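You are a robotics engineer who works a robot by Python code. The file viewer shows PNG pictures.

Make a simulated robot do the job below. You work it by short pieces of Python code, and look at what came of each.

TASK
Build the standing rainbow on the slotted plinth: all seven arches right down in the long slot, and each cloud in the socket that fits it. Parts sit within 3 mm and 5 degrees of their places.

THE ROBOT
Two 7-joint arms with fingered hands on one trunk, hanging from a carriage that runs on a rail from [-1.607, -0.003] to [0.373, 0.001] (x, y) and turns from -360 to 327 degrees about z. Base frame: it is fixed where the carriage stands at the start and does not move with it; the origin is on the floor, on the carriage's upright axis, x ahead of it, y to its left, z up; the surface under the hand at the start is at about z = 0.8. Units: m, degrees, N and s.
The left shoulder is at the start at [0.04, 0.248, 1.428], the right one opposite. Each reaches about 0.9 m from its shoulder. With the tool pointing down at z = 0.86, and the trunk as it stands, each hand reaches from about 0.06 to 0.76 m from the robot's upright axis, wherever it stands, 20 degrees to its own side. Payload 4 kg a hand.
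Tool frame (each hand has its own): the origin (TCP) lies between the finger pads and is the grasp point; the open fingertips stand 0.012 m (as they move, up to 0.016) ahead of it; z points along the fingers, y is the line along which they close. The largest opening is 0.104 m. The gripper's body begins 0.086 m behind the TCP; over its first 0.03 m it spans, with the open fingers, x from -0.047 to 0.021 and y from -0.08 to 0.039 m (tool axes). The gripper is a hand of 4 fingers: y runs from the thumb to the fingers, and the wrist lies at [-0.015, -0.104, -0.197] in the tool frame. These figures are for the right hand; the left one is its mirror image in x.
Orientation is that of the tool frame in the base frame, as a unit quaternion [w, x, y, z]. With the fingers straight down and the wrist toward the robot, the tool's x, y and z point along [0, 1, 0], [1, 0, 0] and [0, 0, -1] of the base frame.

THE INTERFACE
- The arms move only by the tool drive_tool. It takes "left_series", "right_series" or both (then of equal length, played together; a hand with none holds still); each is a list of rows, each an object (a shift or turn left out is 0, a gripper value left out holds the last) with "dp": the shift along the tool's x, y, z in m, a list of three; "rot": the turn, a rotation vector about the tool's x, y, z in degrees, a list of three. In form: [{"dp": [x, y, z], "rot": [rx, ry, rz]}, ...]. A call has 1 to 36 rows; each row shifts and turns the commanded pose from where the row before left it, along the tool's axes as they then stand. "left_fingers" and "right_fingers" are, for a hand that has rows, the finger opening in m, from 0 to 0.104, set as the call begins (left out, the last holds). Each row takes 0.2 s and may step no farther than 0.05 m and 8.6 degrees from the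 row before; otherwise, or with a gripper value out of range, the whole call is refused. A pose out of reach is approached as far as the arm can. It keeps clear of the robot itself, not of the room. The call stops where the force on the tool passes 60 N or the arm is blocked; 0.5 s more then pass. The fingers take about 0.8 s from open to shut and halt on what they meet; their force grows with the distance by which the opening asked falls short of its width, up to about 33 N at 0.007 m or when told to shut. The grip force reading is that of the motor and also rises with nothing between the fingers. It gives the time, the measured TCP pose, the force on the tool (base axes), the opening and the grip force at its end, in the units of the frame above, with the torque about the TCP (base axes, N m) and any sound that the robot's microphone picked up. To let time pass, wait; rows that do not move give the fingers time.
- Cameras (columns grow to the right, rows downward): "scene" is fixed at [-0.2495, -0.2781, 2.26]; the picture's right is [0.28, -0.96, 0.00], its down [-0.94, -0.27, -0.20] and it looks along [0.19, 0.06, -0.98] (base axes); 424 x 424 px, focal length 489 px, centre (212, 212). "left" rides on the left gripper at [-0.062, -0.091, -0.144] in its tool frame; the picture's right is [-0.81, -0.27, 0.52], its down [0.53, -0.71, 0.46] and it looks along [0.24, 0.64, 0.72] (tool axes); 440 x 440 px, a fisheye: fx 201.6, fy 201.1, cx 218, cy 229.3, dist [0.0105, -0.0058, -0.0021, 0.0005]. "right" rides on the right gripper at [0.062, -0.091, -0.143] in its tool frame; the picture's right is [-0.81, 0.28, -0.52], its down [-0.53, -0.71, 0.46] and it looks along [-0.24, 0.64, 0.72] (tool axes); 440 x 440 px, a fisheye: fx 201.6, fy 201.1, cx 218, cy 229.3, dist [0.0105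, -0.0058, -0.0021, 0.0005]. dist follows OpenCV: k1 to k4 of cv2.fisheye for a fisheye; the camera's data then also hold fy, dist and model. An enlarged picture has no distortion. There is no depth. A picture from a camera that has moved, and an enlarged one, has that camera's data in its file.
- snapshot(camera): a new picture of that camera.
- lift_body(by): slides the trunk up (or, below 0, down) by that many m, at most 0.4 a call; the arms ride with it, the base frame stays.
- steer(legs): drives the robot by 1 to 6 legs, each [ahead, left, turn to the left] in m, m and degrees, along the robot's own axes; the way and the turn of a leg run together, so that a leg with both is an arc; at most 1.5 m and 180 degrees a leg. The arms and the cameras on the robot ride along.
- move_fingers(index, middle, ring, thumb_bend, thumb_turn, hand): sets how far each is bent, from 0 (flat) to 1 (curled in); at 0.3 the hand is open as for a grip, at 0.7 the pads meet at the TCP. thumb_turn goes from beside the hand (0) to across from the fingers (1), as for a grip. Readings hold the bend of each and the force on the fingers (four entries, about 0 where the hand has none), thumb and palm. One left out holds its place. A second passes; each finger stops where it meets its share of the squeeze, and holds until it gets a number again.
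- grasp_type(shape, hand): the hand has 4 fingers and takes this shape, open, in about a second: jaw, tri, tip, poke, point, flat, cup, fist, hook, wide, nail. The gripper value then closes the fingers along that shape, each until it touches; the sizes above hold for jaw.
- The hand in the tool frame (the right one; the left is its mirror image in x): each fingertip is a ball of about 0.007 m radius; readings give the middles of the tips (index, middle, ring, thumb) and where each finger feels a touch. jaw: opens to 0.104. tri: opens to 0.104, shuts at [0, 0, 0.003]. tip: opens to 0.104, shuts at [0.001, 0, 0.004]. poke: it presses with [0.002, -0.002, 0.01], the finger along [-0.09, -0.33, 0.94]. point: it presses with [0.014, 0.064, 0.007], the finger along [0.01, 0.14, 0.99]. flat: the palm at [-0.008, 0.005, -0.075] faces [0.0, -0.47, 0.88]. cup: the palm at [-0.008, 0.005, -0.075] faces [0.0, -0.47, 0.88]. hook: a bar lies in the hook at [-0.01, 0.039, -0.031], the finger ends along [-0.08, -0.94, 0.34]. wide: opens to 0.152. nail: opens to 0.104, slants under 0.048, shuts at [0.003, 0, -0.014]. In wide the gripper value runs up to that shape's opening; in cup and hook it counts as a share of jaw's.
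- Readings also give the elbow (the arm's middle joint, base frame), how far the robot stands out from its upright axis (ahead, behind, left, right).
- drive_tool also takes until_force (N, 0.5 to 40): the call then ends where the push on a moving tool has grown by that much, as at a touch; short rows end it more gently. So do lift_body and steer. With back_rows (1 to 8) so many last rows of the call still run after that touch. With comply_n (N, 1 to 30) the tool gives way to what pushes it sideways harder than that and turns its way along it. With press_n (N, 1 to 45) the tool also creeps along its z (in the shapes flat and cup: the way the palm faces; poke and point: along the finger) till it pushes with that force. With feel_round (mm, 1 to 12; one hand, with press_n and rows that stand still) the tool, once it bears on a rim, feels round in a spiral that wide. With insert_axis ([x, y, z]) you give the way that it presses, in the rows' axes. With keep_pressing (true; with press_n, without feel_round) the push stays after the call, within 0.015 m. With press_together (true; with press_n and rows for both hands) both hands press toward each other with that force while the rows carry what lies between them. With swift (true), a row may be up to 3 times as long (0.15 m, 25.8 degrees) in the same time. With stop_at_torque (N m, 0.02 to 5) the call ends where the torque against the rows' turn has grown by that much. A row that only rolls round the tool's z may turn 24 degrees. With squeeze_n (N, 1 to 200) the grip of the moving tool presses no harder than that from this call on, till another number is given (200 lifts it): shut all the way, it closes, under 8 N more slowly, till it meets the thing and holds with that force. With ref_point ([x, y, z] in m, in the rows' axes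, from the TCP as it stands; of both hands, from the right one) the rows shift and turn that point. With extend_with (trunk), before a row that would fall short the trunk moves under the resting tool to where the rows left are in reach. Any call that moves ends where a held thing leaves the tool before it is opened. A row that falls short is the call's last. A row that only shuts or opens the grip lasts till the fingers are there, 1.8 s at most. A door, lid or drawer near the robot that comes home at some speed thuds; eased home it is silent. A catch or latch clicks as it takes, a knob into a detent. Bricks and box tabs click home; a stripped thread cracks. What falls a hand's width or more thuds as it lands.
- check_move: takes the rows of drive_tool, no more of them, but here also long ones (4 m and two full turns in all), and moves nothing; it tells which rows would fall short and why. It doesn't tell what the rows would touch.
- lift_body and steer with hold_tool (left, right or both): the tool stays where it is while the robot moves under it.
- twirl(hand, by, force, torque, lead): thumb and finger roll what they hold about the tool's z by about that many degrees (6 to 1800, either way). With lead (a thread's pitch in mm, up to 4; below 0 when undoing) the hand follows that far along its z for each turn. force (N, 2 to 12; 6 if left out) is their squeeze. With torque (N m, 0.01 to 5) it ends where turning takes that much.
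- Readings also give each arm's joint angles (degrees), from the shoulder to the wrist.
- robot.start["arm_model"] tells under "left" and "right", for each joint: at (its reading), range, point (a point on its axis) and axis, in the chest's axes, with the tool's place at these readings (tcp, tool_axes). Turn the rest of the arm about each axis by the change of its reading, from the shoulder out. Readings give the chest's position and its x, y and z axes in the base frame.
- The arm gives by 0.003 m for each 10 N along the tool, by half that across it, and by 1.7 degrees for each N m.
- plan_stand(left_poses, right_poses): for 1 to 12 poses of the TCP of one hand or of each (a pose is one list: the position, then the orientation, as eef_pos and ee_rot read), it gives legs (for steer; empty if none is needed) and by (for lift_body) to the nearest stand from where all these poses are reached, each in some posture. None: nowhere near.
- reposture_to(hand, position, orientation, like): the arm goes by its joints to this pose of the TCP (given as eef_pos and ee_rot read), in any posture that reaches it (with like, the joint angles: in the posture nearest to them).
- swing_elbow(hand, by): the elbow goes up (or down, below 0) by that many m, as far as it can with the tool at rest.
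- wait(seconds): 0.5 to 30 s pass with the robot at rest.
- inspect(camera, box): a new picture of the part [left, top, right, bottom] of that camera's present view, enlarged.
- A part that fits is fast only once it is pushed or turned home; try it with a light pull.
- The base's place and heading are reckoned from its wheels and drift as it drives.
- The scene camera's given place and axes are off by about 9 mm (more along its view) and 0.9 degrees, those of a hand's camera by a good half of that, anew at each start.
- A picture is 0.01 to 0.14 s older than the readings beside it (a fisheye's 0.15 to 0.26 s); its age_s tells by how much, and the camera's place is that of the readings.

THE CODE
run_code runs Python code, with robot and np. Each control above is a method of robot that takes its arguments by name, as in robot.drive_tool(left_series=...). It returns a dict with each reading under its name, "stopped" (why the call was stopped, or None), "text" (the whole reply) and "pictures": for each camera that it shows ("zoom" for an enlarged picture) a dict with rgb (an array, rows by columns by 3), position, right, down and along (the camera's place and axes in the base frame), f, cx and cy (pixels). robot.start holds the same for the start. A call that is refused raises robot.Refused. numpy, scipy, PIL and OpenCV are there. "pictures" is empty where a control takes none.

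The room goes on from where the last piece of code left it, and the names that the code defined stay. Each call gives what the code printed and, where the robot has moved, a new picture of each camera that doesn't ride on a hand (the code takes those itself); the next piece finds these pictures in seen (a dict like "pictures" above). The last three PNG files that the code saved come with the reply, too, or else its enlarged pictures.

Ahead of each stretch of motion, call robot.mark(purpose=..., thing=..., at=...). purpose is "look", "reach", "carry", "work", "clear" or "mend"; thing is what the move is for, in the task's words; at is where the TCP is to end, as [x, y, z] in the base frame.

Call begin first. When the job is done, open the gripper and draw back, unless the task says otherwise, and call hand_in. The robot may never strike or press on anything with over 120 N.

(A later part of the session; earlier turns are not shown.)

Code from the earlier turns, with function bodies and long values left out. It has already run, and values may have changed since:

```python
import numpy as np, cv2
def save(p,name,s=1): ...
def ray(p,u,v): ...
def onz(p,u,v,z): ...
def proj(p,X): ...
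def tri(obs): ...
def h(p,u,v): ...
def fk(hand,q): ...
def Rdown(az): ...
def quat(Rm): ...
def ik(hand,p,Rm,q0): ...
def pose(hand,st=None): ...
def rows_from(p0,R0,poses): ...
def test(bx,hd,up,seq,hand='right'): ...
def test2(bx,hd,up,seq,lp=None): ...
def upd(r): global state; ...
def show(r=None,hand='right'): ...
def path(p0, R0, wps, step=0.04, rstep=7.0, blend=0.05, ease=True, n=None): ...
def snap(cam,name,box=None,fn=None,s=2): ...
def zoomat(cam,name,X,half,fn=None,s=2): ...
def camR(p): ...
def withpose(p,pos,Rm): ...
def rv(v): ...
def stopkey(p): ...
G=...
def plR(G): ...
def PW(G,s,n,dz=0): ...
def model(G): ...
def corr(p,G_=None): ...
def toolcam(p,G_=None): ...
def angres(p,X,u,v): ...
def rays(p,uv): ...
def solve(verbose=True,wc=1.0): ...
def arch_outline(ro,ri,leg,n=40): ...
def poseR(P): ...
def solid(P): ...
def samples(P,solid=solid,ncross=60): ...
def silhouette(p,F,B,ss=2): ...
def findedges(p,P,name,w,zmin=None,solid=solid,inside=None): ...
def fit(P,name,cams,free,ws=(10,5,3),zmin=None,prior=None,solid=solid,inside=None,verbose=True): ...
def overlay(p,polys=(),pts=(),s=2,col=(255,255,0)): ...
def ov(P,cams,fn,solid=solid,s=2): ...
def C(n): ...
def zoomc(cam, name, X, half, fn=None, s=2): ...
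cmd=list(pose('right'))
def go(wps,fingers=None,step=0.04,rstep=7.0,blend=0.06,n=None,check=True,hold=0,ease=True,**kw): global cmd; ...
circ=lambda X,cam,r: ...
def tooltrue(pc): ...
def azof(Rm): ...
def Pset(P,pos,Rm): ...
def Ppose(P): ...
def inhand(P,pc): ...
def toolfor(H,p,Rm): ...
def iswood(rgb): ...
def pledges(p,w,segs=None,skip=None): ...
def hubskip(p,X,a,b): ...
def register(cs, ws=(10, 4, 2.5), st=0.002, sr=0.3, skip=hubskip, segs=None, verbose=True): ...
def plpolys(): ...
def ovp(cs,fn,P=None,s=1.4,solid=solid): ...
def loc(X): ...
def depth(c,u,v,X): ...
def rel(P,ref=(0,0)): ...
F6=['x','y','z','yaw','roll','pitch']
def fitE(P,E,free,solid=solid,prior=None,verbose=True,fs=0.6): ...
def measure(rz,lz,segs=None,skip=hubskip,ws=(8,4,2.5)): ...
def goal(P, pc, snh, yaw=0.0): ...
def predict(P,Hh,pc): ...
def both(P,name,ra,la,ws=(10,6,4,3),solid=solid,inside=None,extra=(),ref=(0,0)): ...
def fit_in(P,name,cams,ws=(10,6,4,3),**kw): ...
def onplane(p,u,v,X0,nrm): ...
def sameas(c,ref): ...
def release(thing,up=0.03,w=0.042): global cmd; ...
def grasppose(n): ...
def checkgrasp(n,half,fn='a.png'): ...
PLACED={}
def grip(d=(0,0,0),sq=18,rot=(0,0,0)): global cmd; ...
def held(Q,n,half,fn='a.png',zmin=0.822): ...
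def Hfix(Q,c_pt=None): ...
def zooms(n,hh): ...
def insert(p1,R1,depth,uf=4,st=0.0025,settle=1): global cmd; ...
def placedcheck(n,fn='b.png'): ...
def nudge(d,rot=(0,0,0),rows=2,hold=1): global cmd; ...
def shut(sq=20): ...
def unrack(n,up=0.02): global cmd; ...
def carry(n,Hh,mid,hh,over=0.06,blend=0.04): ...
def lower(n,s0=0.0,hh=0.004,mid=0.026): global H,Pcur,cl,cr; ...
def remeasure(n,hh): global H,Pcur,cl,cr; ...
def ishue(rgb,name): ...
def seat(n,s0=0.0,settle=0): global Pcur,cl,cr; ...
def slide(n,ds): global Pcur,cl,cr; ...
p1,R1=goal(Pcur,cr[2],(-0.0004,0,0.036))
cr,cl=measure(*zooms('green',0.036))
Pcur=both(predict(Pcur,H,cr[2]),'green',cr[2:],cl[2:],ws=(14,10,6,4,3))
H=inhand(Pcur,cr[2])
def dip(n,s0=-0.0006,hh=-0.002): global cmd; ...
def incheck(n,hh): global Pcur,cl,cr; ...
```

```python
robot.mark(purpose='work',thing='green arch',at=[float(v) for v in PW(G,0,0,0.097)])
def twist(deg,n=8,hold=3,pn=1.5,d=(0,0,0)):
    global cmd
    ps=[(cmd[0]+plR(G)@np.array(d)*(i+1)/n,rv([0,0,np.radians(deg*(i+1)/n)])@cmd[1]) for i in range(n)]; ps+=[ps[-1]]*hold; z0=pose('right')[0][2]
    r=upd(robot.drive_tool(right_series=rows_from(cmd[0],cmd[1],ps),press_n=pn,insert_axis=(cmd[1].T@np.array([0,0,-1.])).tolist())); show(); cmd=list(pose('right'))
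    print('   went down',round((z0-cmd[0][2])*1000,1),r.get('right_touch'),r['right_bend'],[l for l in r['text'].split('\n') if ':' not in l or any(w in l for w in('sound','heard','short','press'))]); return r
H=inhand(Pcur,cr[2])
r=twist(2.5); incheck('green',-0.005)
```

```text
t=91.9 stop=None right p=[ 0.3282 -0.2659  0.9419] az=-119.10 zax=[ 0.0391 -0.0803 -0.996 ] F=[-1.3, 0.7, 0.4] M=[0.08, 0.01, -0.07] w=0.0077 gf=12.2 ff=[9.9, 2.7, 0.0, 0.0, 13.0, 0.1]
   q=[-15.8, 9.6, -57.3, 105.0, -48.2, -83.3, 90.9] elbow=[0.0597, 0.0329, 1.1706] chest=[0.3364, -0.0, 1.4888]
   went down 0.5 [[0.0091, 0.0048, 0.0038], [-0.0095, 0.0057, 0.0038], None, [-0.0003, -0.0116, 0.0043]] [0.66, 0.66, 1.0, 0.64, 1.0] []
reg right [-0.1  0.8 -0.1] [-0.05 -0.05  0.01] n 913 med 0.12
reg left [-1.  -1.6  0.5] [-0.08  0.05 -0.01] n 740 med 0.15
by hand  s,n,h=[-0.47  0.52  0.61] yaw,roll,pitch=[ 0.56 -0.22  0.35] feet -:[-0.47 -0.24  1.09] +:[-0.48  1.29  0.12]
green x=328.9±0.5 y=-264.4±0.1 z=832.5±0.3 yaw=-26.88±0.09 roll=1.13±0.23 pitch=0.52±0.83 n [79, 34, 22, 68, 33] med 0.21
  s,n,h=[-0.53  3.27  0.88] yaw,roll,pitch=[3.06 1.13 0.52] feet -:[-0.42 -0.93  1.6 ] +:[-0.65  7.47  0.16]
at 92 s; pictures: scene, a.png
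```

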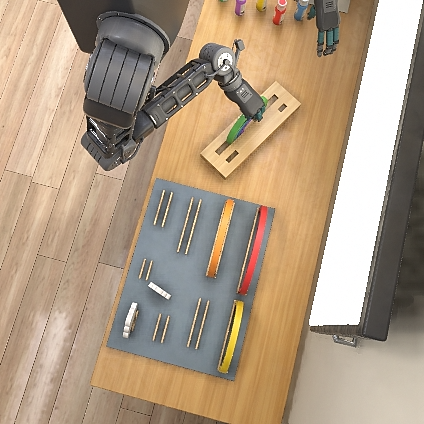

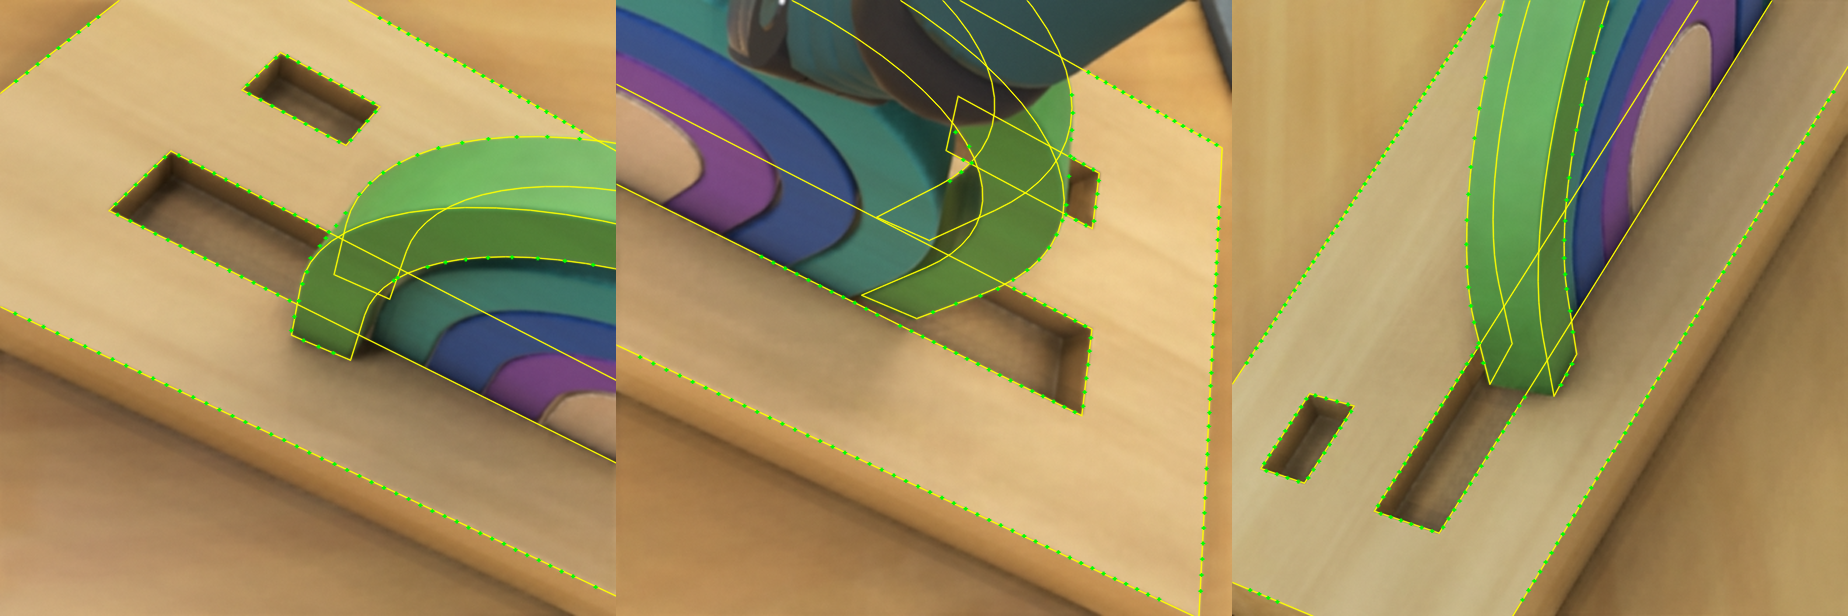

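```python
robot.mark(purpose='mend',thing='green arch',at=[float(v) for v in PW(G,0,0,0.097)])
def about(pivot,rotl,shift,n,base=None):
    # commanded poses that turn the held part about a plinth-frame point (rotl: deg about s,n,up) and shift it
    pt,Rt=tooltrue(cr[2]); c0,R0=base or cmd; off=cmd[0]-pt; Pv=PW(G,*pivot); out=[]
    for i in range(n):
        f=(i+1)/n; dR=rv(plR(G)@np.radians(rotl)*f); out.append((Pv+dR@(c0-off-Pv)+off+plR(G)@np.array(shift)*f,dR@R0))
    return out
H=inhand(Pcur,cr[2])
ps=about((0.078,0.0075,0),(0,0,0),(0.0005,0.0008,0),1); ps+=about((0.078,0.0083,0),(0,-1.7,0),(0,0,0),3,base=ps[-1]); ps+=[ps[-1]]*2
r=upd(robot.drive_tool(right_series=rows_from(cmd[0],cmd[1],ps),until_force=4)); show(); cmd=list(pose('right')) if r['stopped'] else list(ps[-1])
incheck('green',-0.002)
```

```text
t=93.3 stop=None right p=[ 0.3257 -0.2636  0.939 ] az=-118.92 zax=[ 0.0648 -0.0929 -0.9936] F=[0.5, 0.4, 0.2] M=[0.0, -0.01, -0.05] w=0.0078 gf=12.0 ff=[10.1, 2.7, 0.0, 0.0, 13.2, 0.1]
   q=[-16.5, 10.9, -57.1, 105.6, -48.1, -81.4, 92.5] elbow=[0.0536, 0.0354, 1.1728] chest=[0.3364, -0.0, 1.4888]
reg right [-0.6 -0.  -0.6] [-0.   -0.03  0.09] n 910 med 0.11
reg left [-0.9 -1.5  0.7] [-0.08  0.01  0.01] n 750 med 0.11
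by hand  s,n,h=[-0.66  4.53 -2.05] yaw,roll,pitch=[ 3.25  1.16 -1.1 ] feet -:[-0.52  0.12 -3.56] +:[-0.8   8.95 -0.54]
green x=330.7±0.5 y=-264.6±0.3 z=829.6±0.3 yaw=-27.00±0.10 roll=0.92±0.19 pitch=-2.49±1.15 n [76, 28, 21, 65, 30] med 0.25
  s,n,h=[ 1.19  4.06 -1.99] yaw,roll,pitch=[ 2.94  0.92 -2.49] feet -:[ 1.37  0.09 -5.4 ] +:[1.02 8.03 1.42]
at 93 s; pictures: scene, a.png
```

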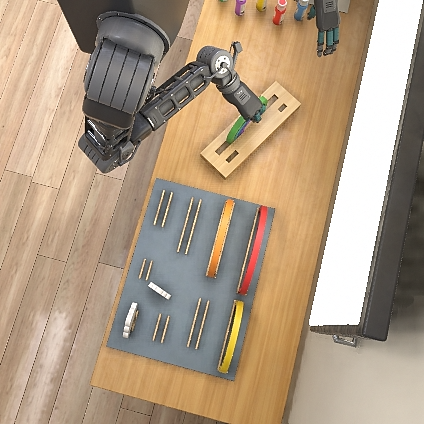

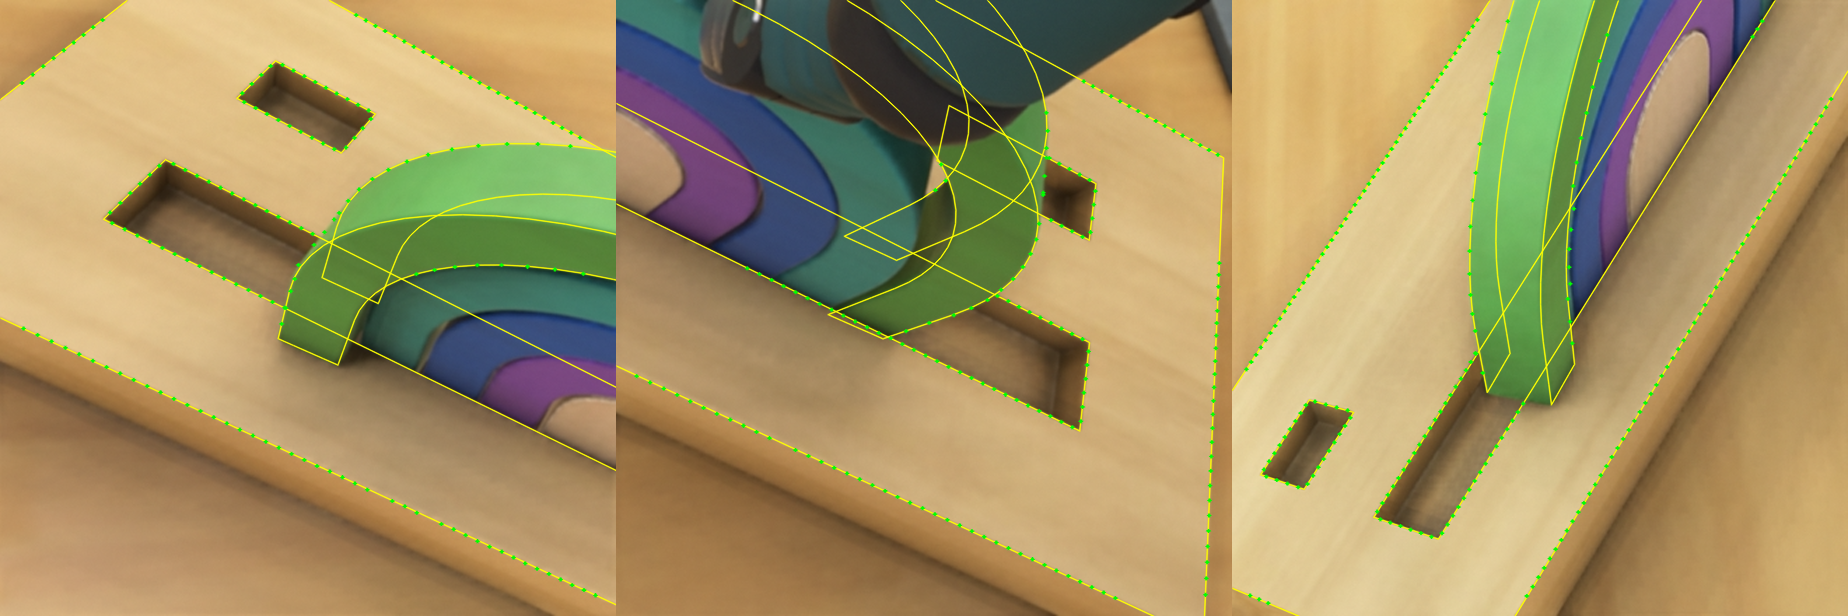

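```python
H=inhand(Pcur,cr[2])
ps=about((-0.078,0,0),(0,0,0),(0,0,-0.0008),1); ps+=about((-0.078,0,0),(-0.8,0.25,-3.4),(0,0,-0.0003),9,base=ps[-1]); ps+=[ps[-1]]*2
r=upd(robot.drive_tool(right_series=rows_from(cmd[0],cmd[1],ps),until_force=6)); show(); cmd=list(pose('right')) if r['stopped'] else list(ps[-1])
incheck('green',-0.003)
```

```text
t=95.9 stop=None right p=[ 0.3253 -0.2655  0.9384] az=-122.15 zax=[ 0.0526 -0.1064 -0.9929] F=[-0.1, -0.4, 3.7] M=[0.13, -0.03, 0.02] w=0.0083 gf=11.8 ff=[9.4, 3.6, 0.0, 0.0, 14.0, 0.0]
   q=[-16.7, 9.2, -56.7, 104.2, -49.8, -82.9, 94.5] elbow=[0.0645, 0.036, 1.1718] chest=[0.3363, -0.0, 1.4888]
reg right [0.  0.4 0.1] [-0.12 -0.06  0.03] n 876 med 0.11
reg left [-1.  -1.5  0.6] [-0.08  0.02  0.01] n 743 med 0.11
by hand  s,n,h=[ 1.62 -0.05 -2.56] yaw,roll,pitch=[-0.23  0.19 -2.4 ] feet -:[ 1.69  0.28 -5.84] +:[ 1.55 -0.38  0.73]
green x=330.7±0.5 y=-265.0±0.3 z=829.3±0.3 yaw=-27.21±0.09 roll=2.34±0.20 pitch=-2.80±1.31 n [73, 30, 20, 65, 30] med 0.21
  s,n,h=[ 1.35  3.71 -2.32] yaw,roll,pitch=[ 2.72  2.34 -2.8 ] feet -:[ 1.53  0.14 -6.15] +:[1.18 7.27 1.51]
at 96 s; pictures: scene, a.png
```

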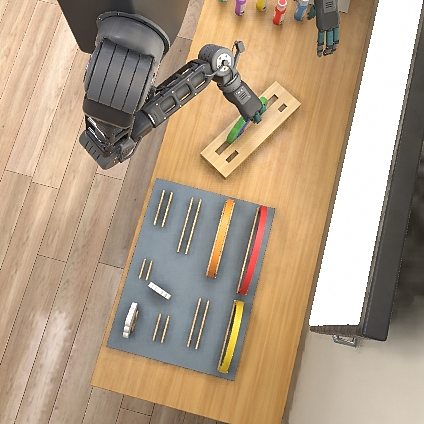

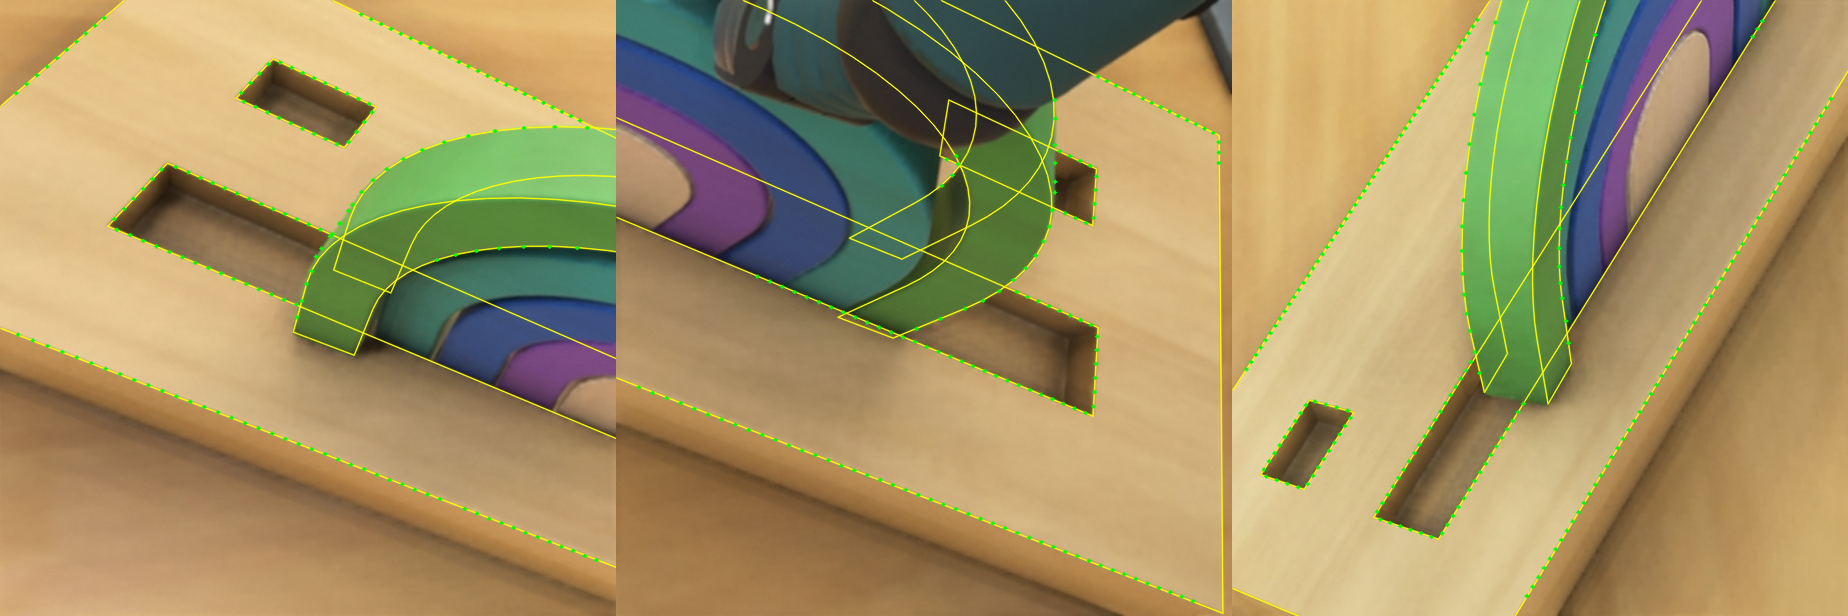

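```python
Hp=H
ps=about((-0.078,0,0),(0,0,0),(0,0,0.0022),3); ps+=[ps[-1]]*3
r=upd(robot.drive_tool(right_series=rows_from(cmd[0],cmd[1],ps))); show(); print(r['right_mean force'],r['right_touch']); cmd=list(pose('right')) if r['stopped'] else list(ps[-1])
cr,cl=measure(*zooms('green',-0.002))
Pp=predict(Pcur,H,cr[2]); print('by hand',end=''); rel(Pp)
Pa=fit(Pp,'green',cr[2:]+cl[2:],F6,ws=(14,10,8,5,3),zmin=G['pz']+0.001); rel(Pa)
Pb=fit(Pcur,'green',cr[2:]+cl[2:],F6,ws=(14,10,8,5,3),zmin=G['pz']+0.001); rel(Pb)
Pcur=max((Pa,Pb),key=lambda P:sum(len(e[1]) for e in P['_E'])); ovp([cr[3],cr[4],cl[3]],'a.png',Pcur,1.4)
```

```text
t=97.2 stop=None right p=[ 0.324  -0.2661  0.9407] az=-122.19 zax=[ 0.0482 -0.1073 -0.9931] F=[0.0, 1.6, -1.2] M=[0.04, 0.0, -0.02] w=0.0084 gf=12.8 ff=[9.9, 2.9, 0.1, 0.1, 13.1, 0.0]
   q=[-16.7, 9.2, -56.7, 104.3, -49.9, -83.1, 94.4] elbow=[0.0603, 0.0358, 1.1728] chest=[0.3363, -0.0, 1.4888]
[0.12, 0.35, -0.55] [[0.0097, 0.0047, 0.0039], [-0.0095, 0.007, 0.0039], None, [0.0, -0.0111, 0.0038]]
reg right [-0.2  0.5 -0.3] [ 0.01 -0.02  0.05] n 914 med 0.12
reg left [-1.  -1.4  0.7] [-0.08  0.02  0.01] n 741 med 0.11
by hand  s,n,h=[ 1.47 -0.24 -1.77] yaw,roll,pitch=[-0.29  0.15 -2.3 ] feet -:[ 1.54  0.16 -4.91] +:[ 1.41 -0.65  1.38]
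green x=330.0±0.5 y=-266.6±0.3 z=829.7±0.3 yaw=-28.35±0.09 roll=1.42±0.19 pitch=-2.46±1.25 n [74, 30, 20, 64, 31] med 0.16
  s,n,h=[ 1.55  1.97 -1.88] yaw,roll,pitch=[ 1.58  1.42 -2.46] feet -:[ 1.65 -0.11 -5.25] +:[1.45 4.05 1.49]
green x=329.8±0.5 y=-266.5±0.2 z=829.7±0.3 yaw=-28.34±0.09 roll=1.43±0.20 pitch=-1.96±0.86 n [76, 31, 20, 65, 32] med 0.16
  s,n,h=[ 1.34  1.97 -1.9 ] yaw,roll,pitch=[ 1.6   1.43 -1.96] feet -:[ 1.42 -0.14 -4.59] +:[1.27 4.09 0.78]
at 97 s; pictures: scene, a.png
```

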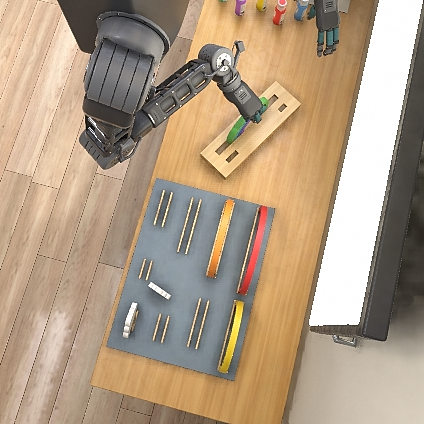

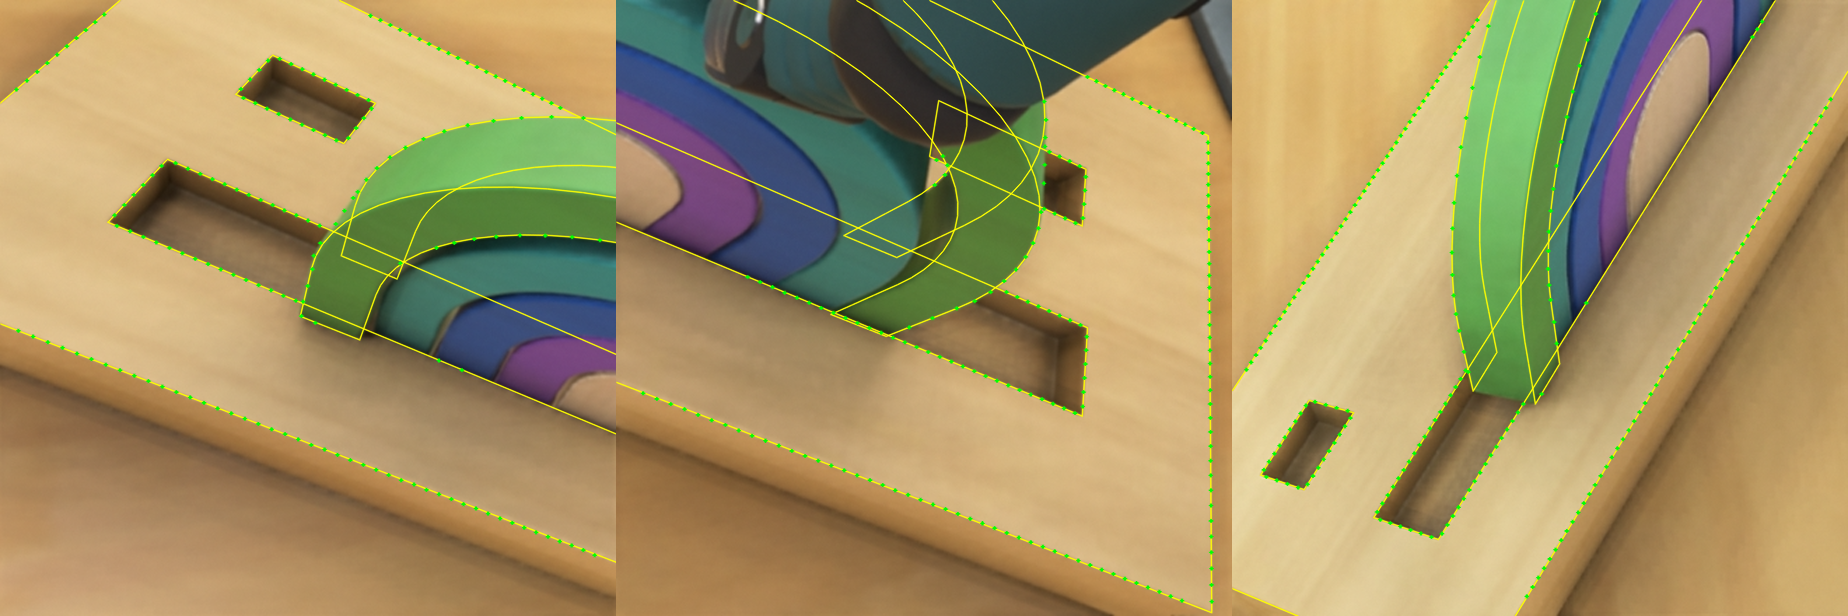

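```python
H=inhand(Pcur,cr[2])
ps=about((-0.078,0,0),(-0.5,0,-1.5),(-0.0005,0,0.0003),5); ps+=[ps[-1]]*3
r=upd(robot.drive_tool(right_series=rows_from(cmd[0],cmd[1],ps))); show(); print(r['right_mean force'],r['right_touch']); cmd=list(pose('right')) if r['stopped'] else list(ps[-1])
def incheck2(n,hh=-0.002):
    global Pcur,cr,cl
    cr,cl=measure(*zooms(n,hh))
    Pp=predict(Pcur,H,cr[2]); print('by hand',end=''); rel(Pp)
    Pa=fit(Pp,n,cr[2:]+cl[2:],F6,ws=(14,10,8,5,3),zmin=G['pz']+0.001); rel(Pa)
    Pb=fit(Pcur,n,cr[2:]+cl[2:],F6,ws=(14,10,8,5,3),zmin=G['pz']+0.001); rel(Pb)
    Pcur=max((Pa,Pb),key=lambda P:sum(len(e[1]) for e in P['_E'])); ovp([cr[3],cr[4],cl[3]],'a.png',Pcur,1.4)
incheck2('green')
```

```text
t=98.9 stop=None right p=[ 0.3242 -0.2671  0.9394] az=-123.89 zax=[ 0.0437 -0.1175 -0.9921] F=[0.5, 0.5, 0.3] M=[0.03, -0.02, -0.02] w=0.0085 gf=12.0 ff=[9.8, 2.9, 0.1, 0.1, 13.1, 0.0]
   q=[-16.8, 8.3, -56.5, 103.7, -51.0, -83.9, 95.5] elbow=[0.0643, 0.0377, 1.1704] chest=[0.3364, -0.0, 1.4888]
[-0.23, 0.45, -0.51] [[0.0091, 0.0049, 0.0043], [-0.0089, 0.0067, 0.0041], None, [0.0003, -0.0118, 0.0043]]
reg right [-0.1  0.7 -0.2] [-0.1  -0.05  0.05] n 933 med 0.11
reg left [-1.  -1.5  0.7] [-0.08  0.02  0.01] n 738 med 0.12
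by hand  s,n,h=[ 1.77 -0.32 -1.3 ] yaw,roll,pitch=[-0.06  0.92 -2.02] feet -:[ 1.82 -0.19 -4.07] +:[ 1.72 -0.44  1.47]
green x=329.1±0.4 y=-268.8±0.1 z=830.4±0.3 yaw=-29.98±0.08 roll=0.89±0.20 pitch=-2.20±0.58 n [82, 35, 20, 73, 38] med 0.21
  s,n,h=[ 1.84 -0.4  -1.27] yaw,roll,pitch=[-0.04  0.89 -2.2 ] feet -:[ 1.9  -0.3  -4.28] +:[ 1.79 -0.5   1.74]
green x=329.1±0.4 y=-268.8±0.1 z=830.4±0.3 yaw=-29.98±0.08 roll=0.89±0.20 pitch=-2.20±0.58 n [82, 35, 20, 73, 38] med 0.21
  s,n,h=[ 1.84 -0.4  -1.27] yaw,roll,pitch=[-0.04  0.89 -2.2 ] feet -:[ 1.9  -0.3  -4.28] +:[ 1.79 -0.5   1.74]
at 99 s; pictures: scene, a.png
```

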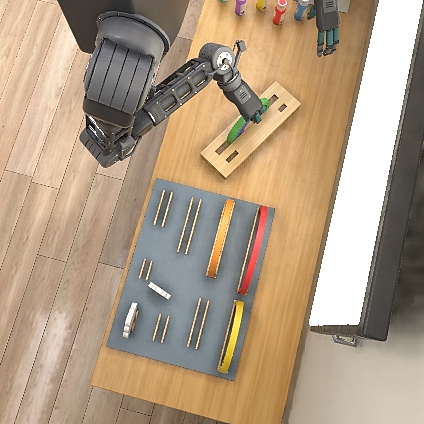

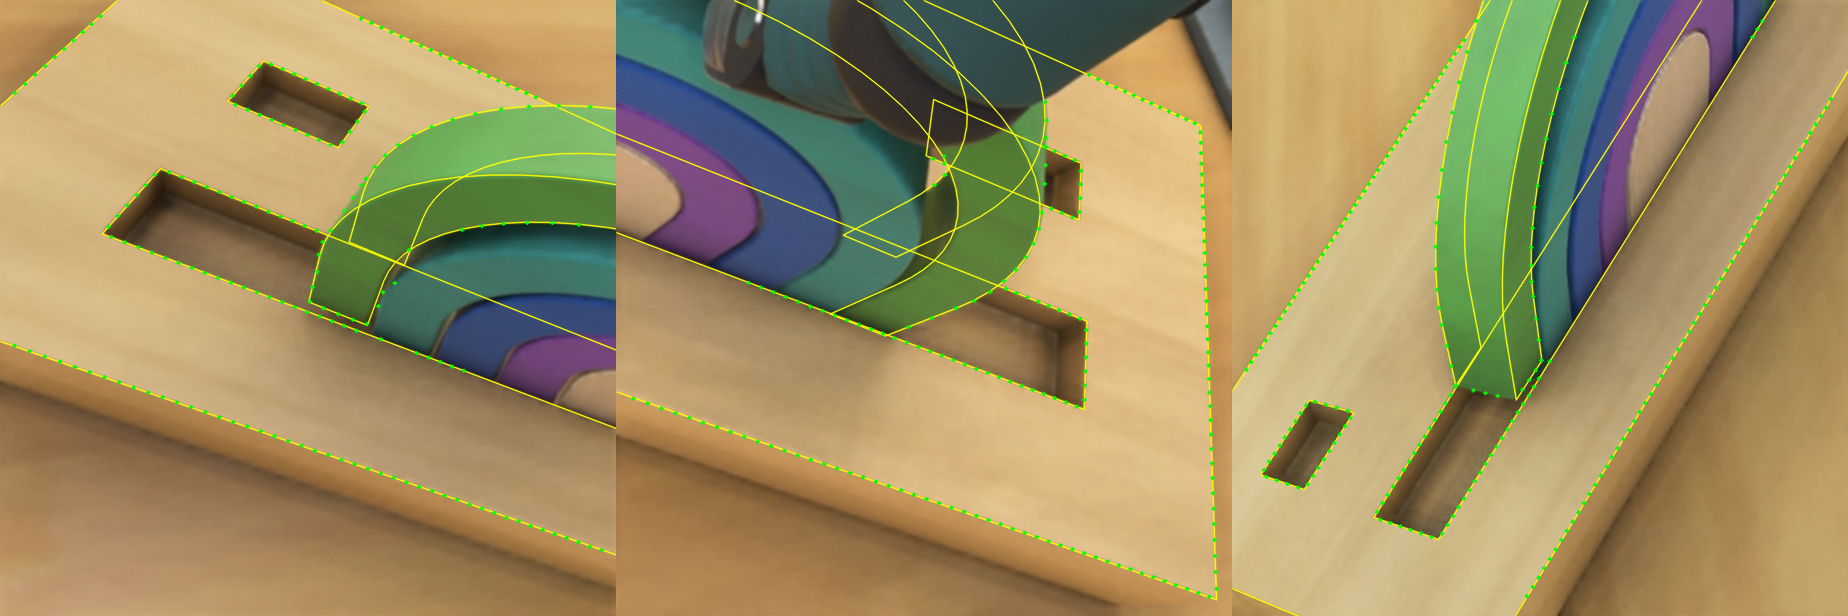

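```python
robot.mark(purpose='carry',thing='green arch',at=[float(v) for v in PW(G,0,0,0.097)])
H=inhand(Pcur,cr[2])
pA,RA=goal(Pcur,cr[2],(0.0002,-0.0001,-0.0042)); pB,RB=goal(Pcur,cr[2],(-0.0008,-0.0001,-0.0145))
ps=path(cmd[0],cmd[1],[(pA,RA)],n=3,ease=False)+path(pA,RA,[(pB,RB)],n=5,ease=False)
z0=pose('right')[0][2]
r=upd(robot.drive_tool(right_series=rows_from(cmd[0],cmd[1],ps),until_force=4)); show(); cmd=list(pose('right')) if r['stopped'] else list(ps[-1]); print(z0-pose('right')[0][2])
cr,cl=measure(*zooms('green',-0.012))
Pp=predict(Pcur,H,cr[2]); print('by hand',end=''); rel(Pp)
Pcur=fit_in(Pp,'green',cr[2:]+cl[2:],ws=(8,6,4,3),prior=dict(pitch=0.005)); PLACED['green']=Pcur
ovp([cr[2],cl[2]],'a.png',Pcur,2)
```

```text
t=101.3 stop=stopped in row 8 (right hand): the force on the tool changed by as much as was asked; the commanded pose now lies on the row's line, as far along as the tool got right p=[ 0.3274 -0.2673  0.9303] az=-123.45 zax=[-0.0027 -0.1137 -0.9935] F=[0.4, 1.2, 2.1] M=[0.0, -0.01, 0.02] w=0.0086 gf=11.6 ff=[10.1, 3.2, 0.1, 0.0, 13.8, 0.0]
   q=[-16.0, 6.6, -57.0, 100.0, -52.7, -84.8, 95.5] elbow=[0.0749, 0.0327, 1.1702] chest=[0.3364, -0.0, 1.4887]
0.009099999999999997
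reg right [ 0.4  0.5 -1. ] [-0.16 -0.05 -0.03] n 869 med 0.1
reg left [-1.  -1.6  0.5] [-0.08  0.   -0.01] n 776 med 0.18
by hand  s,n,h=[ -0.57  -0.93 -11.63] yaw,roll,pitch=[ 0.15 -0.33  0.2 ] feet -:[ -0.57  -1.12 -11.35] +:[ -0.57  -0.73 -11.91]
green x=327.0±0.3 y=-267.7±0.2 z=820.4±0.3 yaw=-29.90±0.10 roll=-0.12±0.21 pitch=0.21±0.21 n [67, 28, 16, 62, 29] med 0.26
  s,n,h=[ -0.55  -0.49 -11.17] yaw,roll,pitch=[ 0.03 -0.12  0.21] feet -:[ -0.55  -0.53 -10.89] +:[ -0.55  -0.44 -11.46]
at 101 s; pictures: scene, a.png
```

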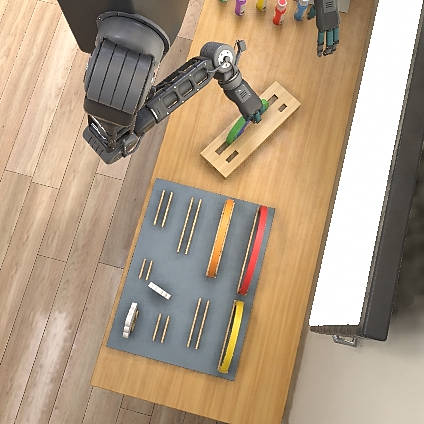

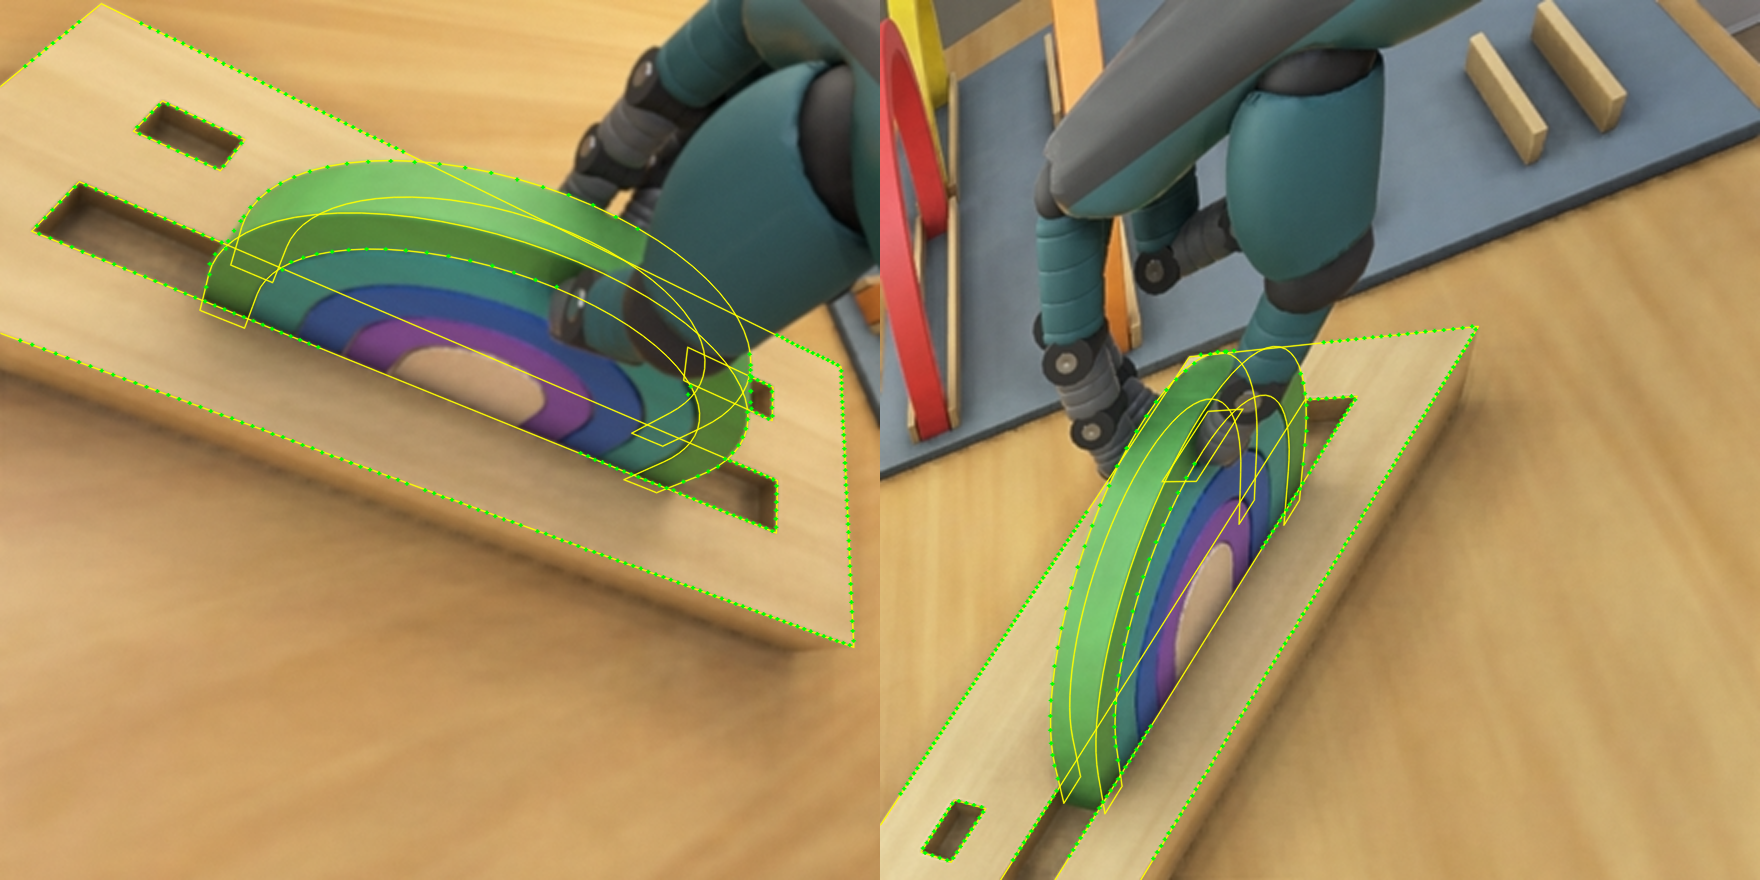

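```python
s1=C('Sc1'); s2=C('Sc2')
a=onz(*h(s1,180,279),0.832); b=onz(*h(s1,655,605),0.832); print('small',(a+b)/2,np.linalg.norm(a-b),np.degrees(np.arctan2(*(a-b)[1::-1])),np.linalg.norm(onz(*h(s1,213,233),0.832)-onz(*h(s1,146,324),0.832)))
a2=onz(*h(s2,1373-848,113),0.836); b2=onz(*h(s2,1180-848,785),0.836); print('large',(a2+b2)/2,np.linalg.norm(a2-b2),np.degrees(np.arctan2(*(a2-b2)[1::-1])))
def ortho(c,X0,u,size=0.06,res=0.00015,zc=0.835):
    n=int(2*size/res); g=(np.arange(n)-n/2)*res; S_,Z_=np.meshgrid(g,zc-g)
    X=np.array([X0[0],X0[1],0])+S_[...,None]*u+Z_[...,None]*[0,0,1]; uv=proj(c,X.reshape(-1,3)).reshape(n,n,2)
    im=cv2.remap(c['rgb'],np.float32(uv[...,0]),np.float32(uv[...,1]),cv2.INTER_CUBIC)
    for k in range(-5,6):
        x=int(n/2+k*0.01/res); cv2.line(im,(x,0),(x,12),(255,0,0),1)
    for zz in np.arange(0.806,0.89,0.01):
        y=int(n/2+(zc-zz)/res); cv2.line(im,(0,y),(14,y),(255,0,0),1); cv2.putText(im,str(int(round((zz-0.806)*1000))),(16,y+4),0,0.4,(255,0,0))
    return im
u1=(a-b)/np.linalg.norm(a-b); n1=np.array([u1[1],-u1[0],0]); c1=(a+b)/2
u2=(a2-b2)/np.linalg.norm(a2-b2); n2=np.array([u2[1],-u2[0],0]); c2=(a2+b2)/2
print(n1,n2)
save(np.hstack([ortho(C('Rcl1a'),c1+n1*0.0066,u1),ortho(C('R3pu'),c1+n1*0.0066,u1)]),'a.png')
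save(np.hstack([ortho(C('R4'),c2+n2*0.0066,u2),ortho(C('R4a'),c2+n2*0.0066,u2)]),'b.png')
```

```text
small [-0.2339 -0.146   0.832 ] 0.07113223907865618 70.99776557494717 0.0136757378426814
large [-0.3351 -0.0882  0.836 ] 0.10036157203069627 0.1651910644596431
[ 0.9455 -0.3256  0.    ] [ 0.0029 -1.      0.    ]
at 101 s; pictures: a.png, b.png
```

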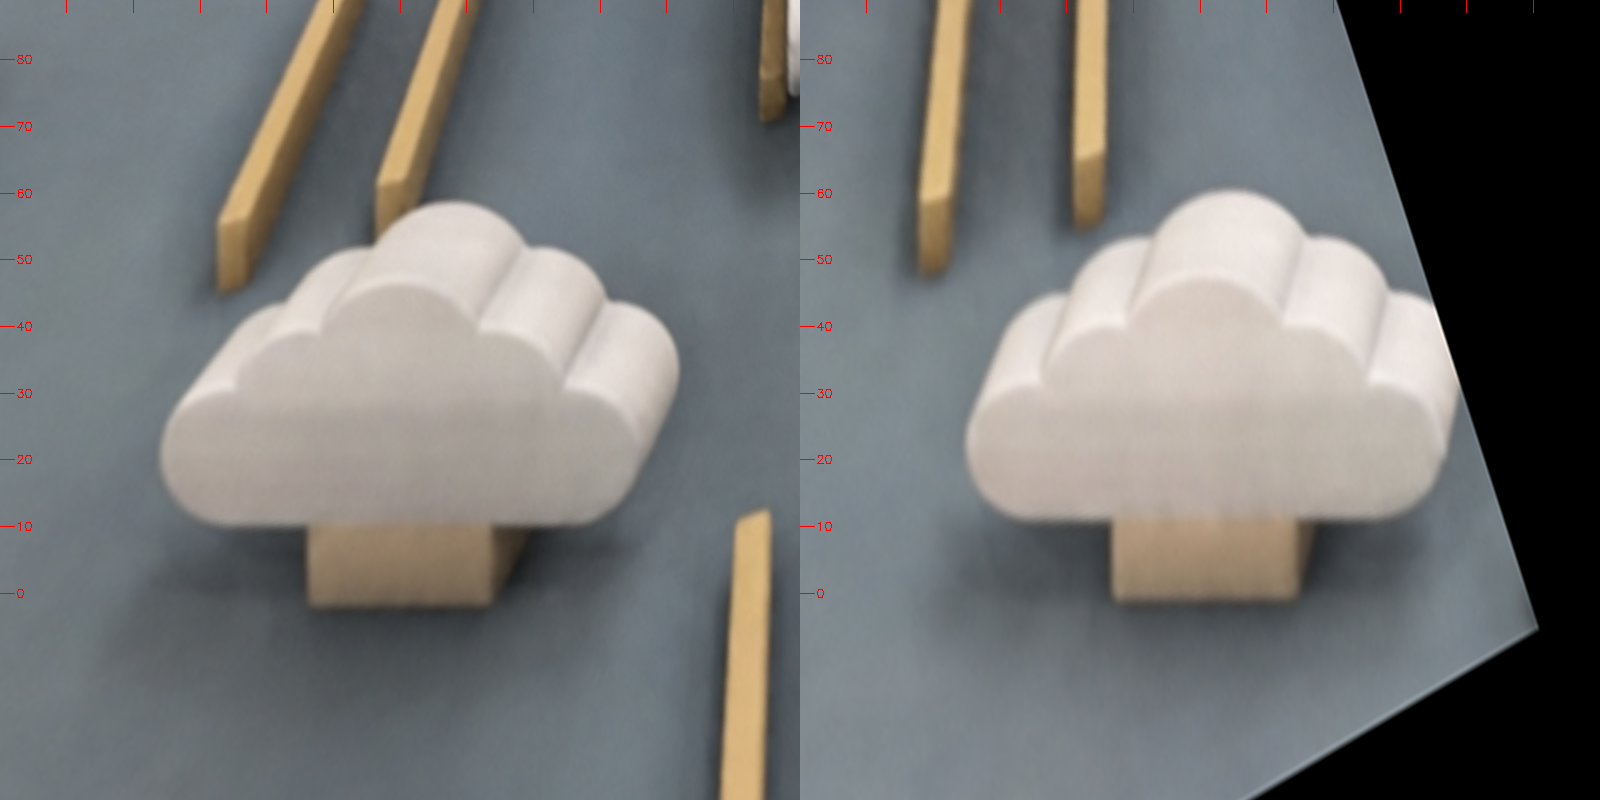

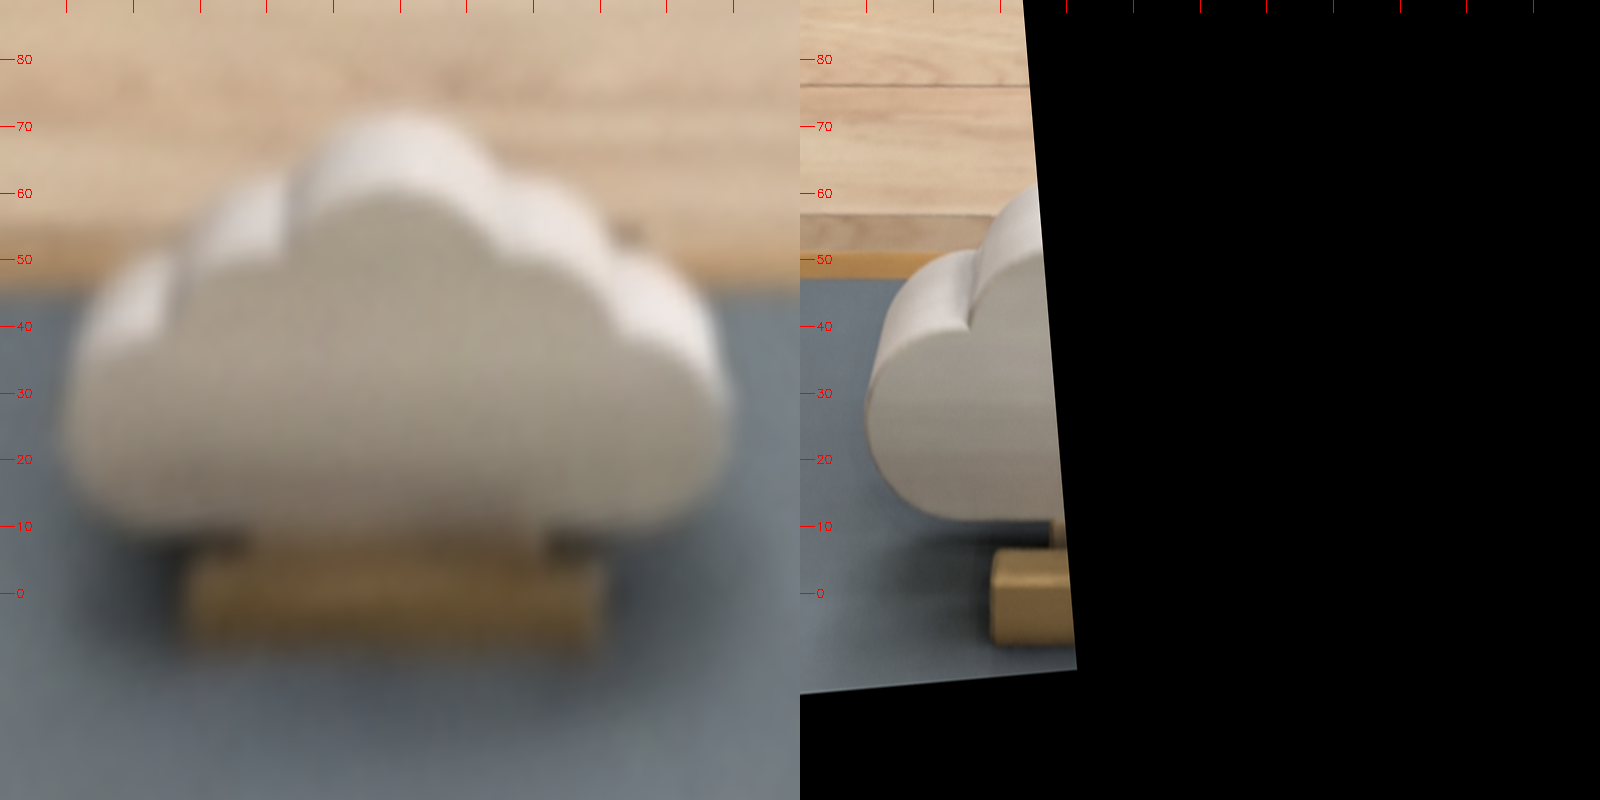

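```python
def cloud_outline(P):
    k=P['k']; L_,r0,x2,z2,r2,z1,r1=[P[q]*k for q in('L','r0','x2','z2','r2','z1','r1')]; tz,tw=P['tz'],P['tw']
    C0=np.array([L_-r0,tz+r0]); C2=np.array([x2,tz+z2]); C1=np.array([0,tz+z1])
    def isect(A,ra,B,rb):
        d=np.linalg.norm(B-A); a=(ra*ra-rb*rb+d*d)/(2*d); hh=np.sqrt(max(ra*ra-a*a,1e-12)); e=(B-A)/d; Q=A+a*e; nn=np.array([-e[1],e[0]]); return max((Q+hh*nn,Q-hh*nn),key=lambda q:q[1])
    ang=lambda C_,Q:np.arctan2(*(Q-C_)[::-1]); I1=isect(C0,r0,C2,r2); I2=isect(C2,r2,C1,r1)
    arc=lambda C_,r,a,b,n:[C_+r*np.array([np.cos(t),np.sin(t)]) for t in np.linspace(a,b,n,endpoint=False)]
    ln=lambda A,B,n:[np.array(A)+(np.array(B)-np.array(A))*t for t in np.linspace(0,1,n,endpoint=False)]
    half=ln((0,0),(tw,0),6)+ln((tw,0),(tw,tz),5)+ln((tw,tz),(C0[0],tz),5)+arc(C0,r0,-np.pi/2,ang(C0,I1),16)+arc(C2,r2,ang(C2,I1),ang(C2,I2),8)+arc(C1,r1,ang(C1,I2),np.pi/2,6)
    half=np.array(half); return np.vstack([half,[[0,tz+z1+r1]],(half*[-1,1])[:0:-1]])
def csolid(P):
    o=cloud_outline(P); Rm=poseR(P); c=np.array([P['x'],P['y'],P['z']])
    F=np.c_[o[:,0],np.full(len(o),P['th']/2),o[:,1]]; B=F*[1,-1,1]
    return F@Rm.T+c,B@Rm.T+c
def hsvof(rgb): return cv2.cvtColor(np.float32(rgb).reshape(-1,1,3)/255,cv2.COLOR_RGB2HSV).reshape(-1,3)
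def notmat(rgb):
    rgb=np.float32(rgb); return (rgb[:,0]>=rgb[:,2]-4)&(rgb.max(1)>85)&((hsvof(rgb)[:,1]<0.42))
CS=dict(x=c1[0]-0.001,y=c1[1],z=0.806,yaw=np.radians(71),roll=0.,pitch=0.,k=1.,L=0.036,r0=0.0102,x2=0.0132,z2=0.0165,r2=0.0125,z1=0.0235,r1=0.0127,tz=0.012,tw=0.0138,th=0.0134)
SH=['L','r0','x2','z2','r2','z1','r1','tz','tw','th']
CS1=fit(CS,'small',[C('Rcl1a')],['x','y','yaw'],ws=(8,5,3),solid=csolid,inside=notmat)
CS1=fit(CS1,'small',[C('Rcl1a')],['x','y','yaw']+SH,ws=(4,3,3),solid=csolid,inside=notmat,prior=dict(yaw=0.005,th=0.0005,r2=0.002,z2=0.002))
ov(CS1,[C('Rcl1a'),C('Sc1')],'a.png',csolid)
CSs=fit(CS1,'small',[C('Sc1')],['x','y','yaw'],ws=(20,10,5,3),solid=csolid,inside=notmat)
CL=dict(CS1,x=c2[0],y=c2[1],yaw=0.,k=1.39,tw=0.0217)
CL=fit(CL,'large',[C('Sc2')],['x','y','yaw','k','th'],ws=(12,8,5,3),solid=csolid,inside=notmat,zmin=0.82)
ov(CL,[C('Sc2'),C('Rcl1a')],'b.png',csolid)
```

```text
small x=-232.6±0.2 y=-145.8±0.2 yaw=70.80±0.55 n [99] med 0.34
small x=-232.2±0.6 y=-145.7±0.2 yaw=70.85±0.40 L=35.9±0.2 r0=10.7±0.5 x2=13.0±1.7 z2=16.8±2.3 r2=13.1±2.6 z1=22.9±2.4 r1=14.1±2.0 tz=11.8±0.5 tw=13.7±0.5 th=13.0±0.7 n [103] med 0.15
small x=-233.5±0.1 y=-145.5±0.2 yaw=71.05±0.20 n [114] med 0.47
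large x=-335.3±0.2 y=-87.5±0.1 yaw=0.06±0.15 k=1397.4±6.7 th=13.6±0.3 n [67] med 0.19
at 101 s; pictures: a.png, b.png
```

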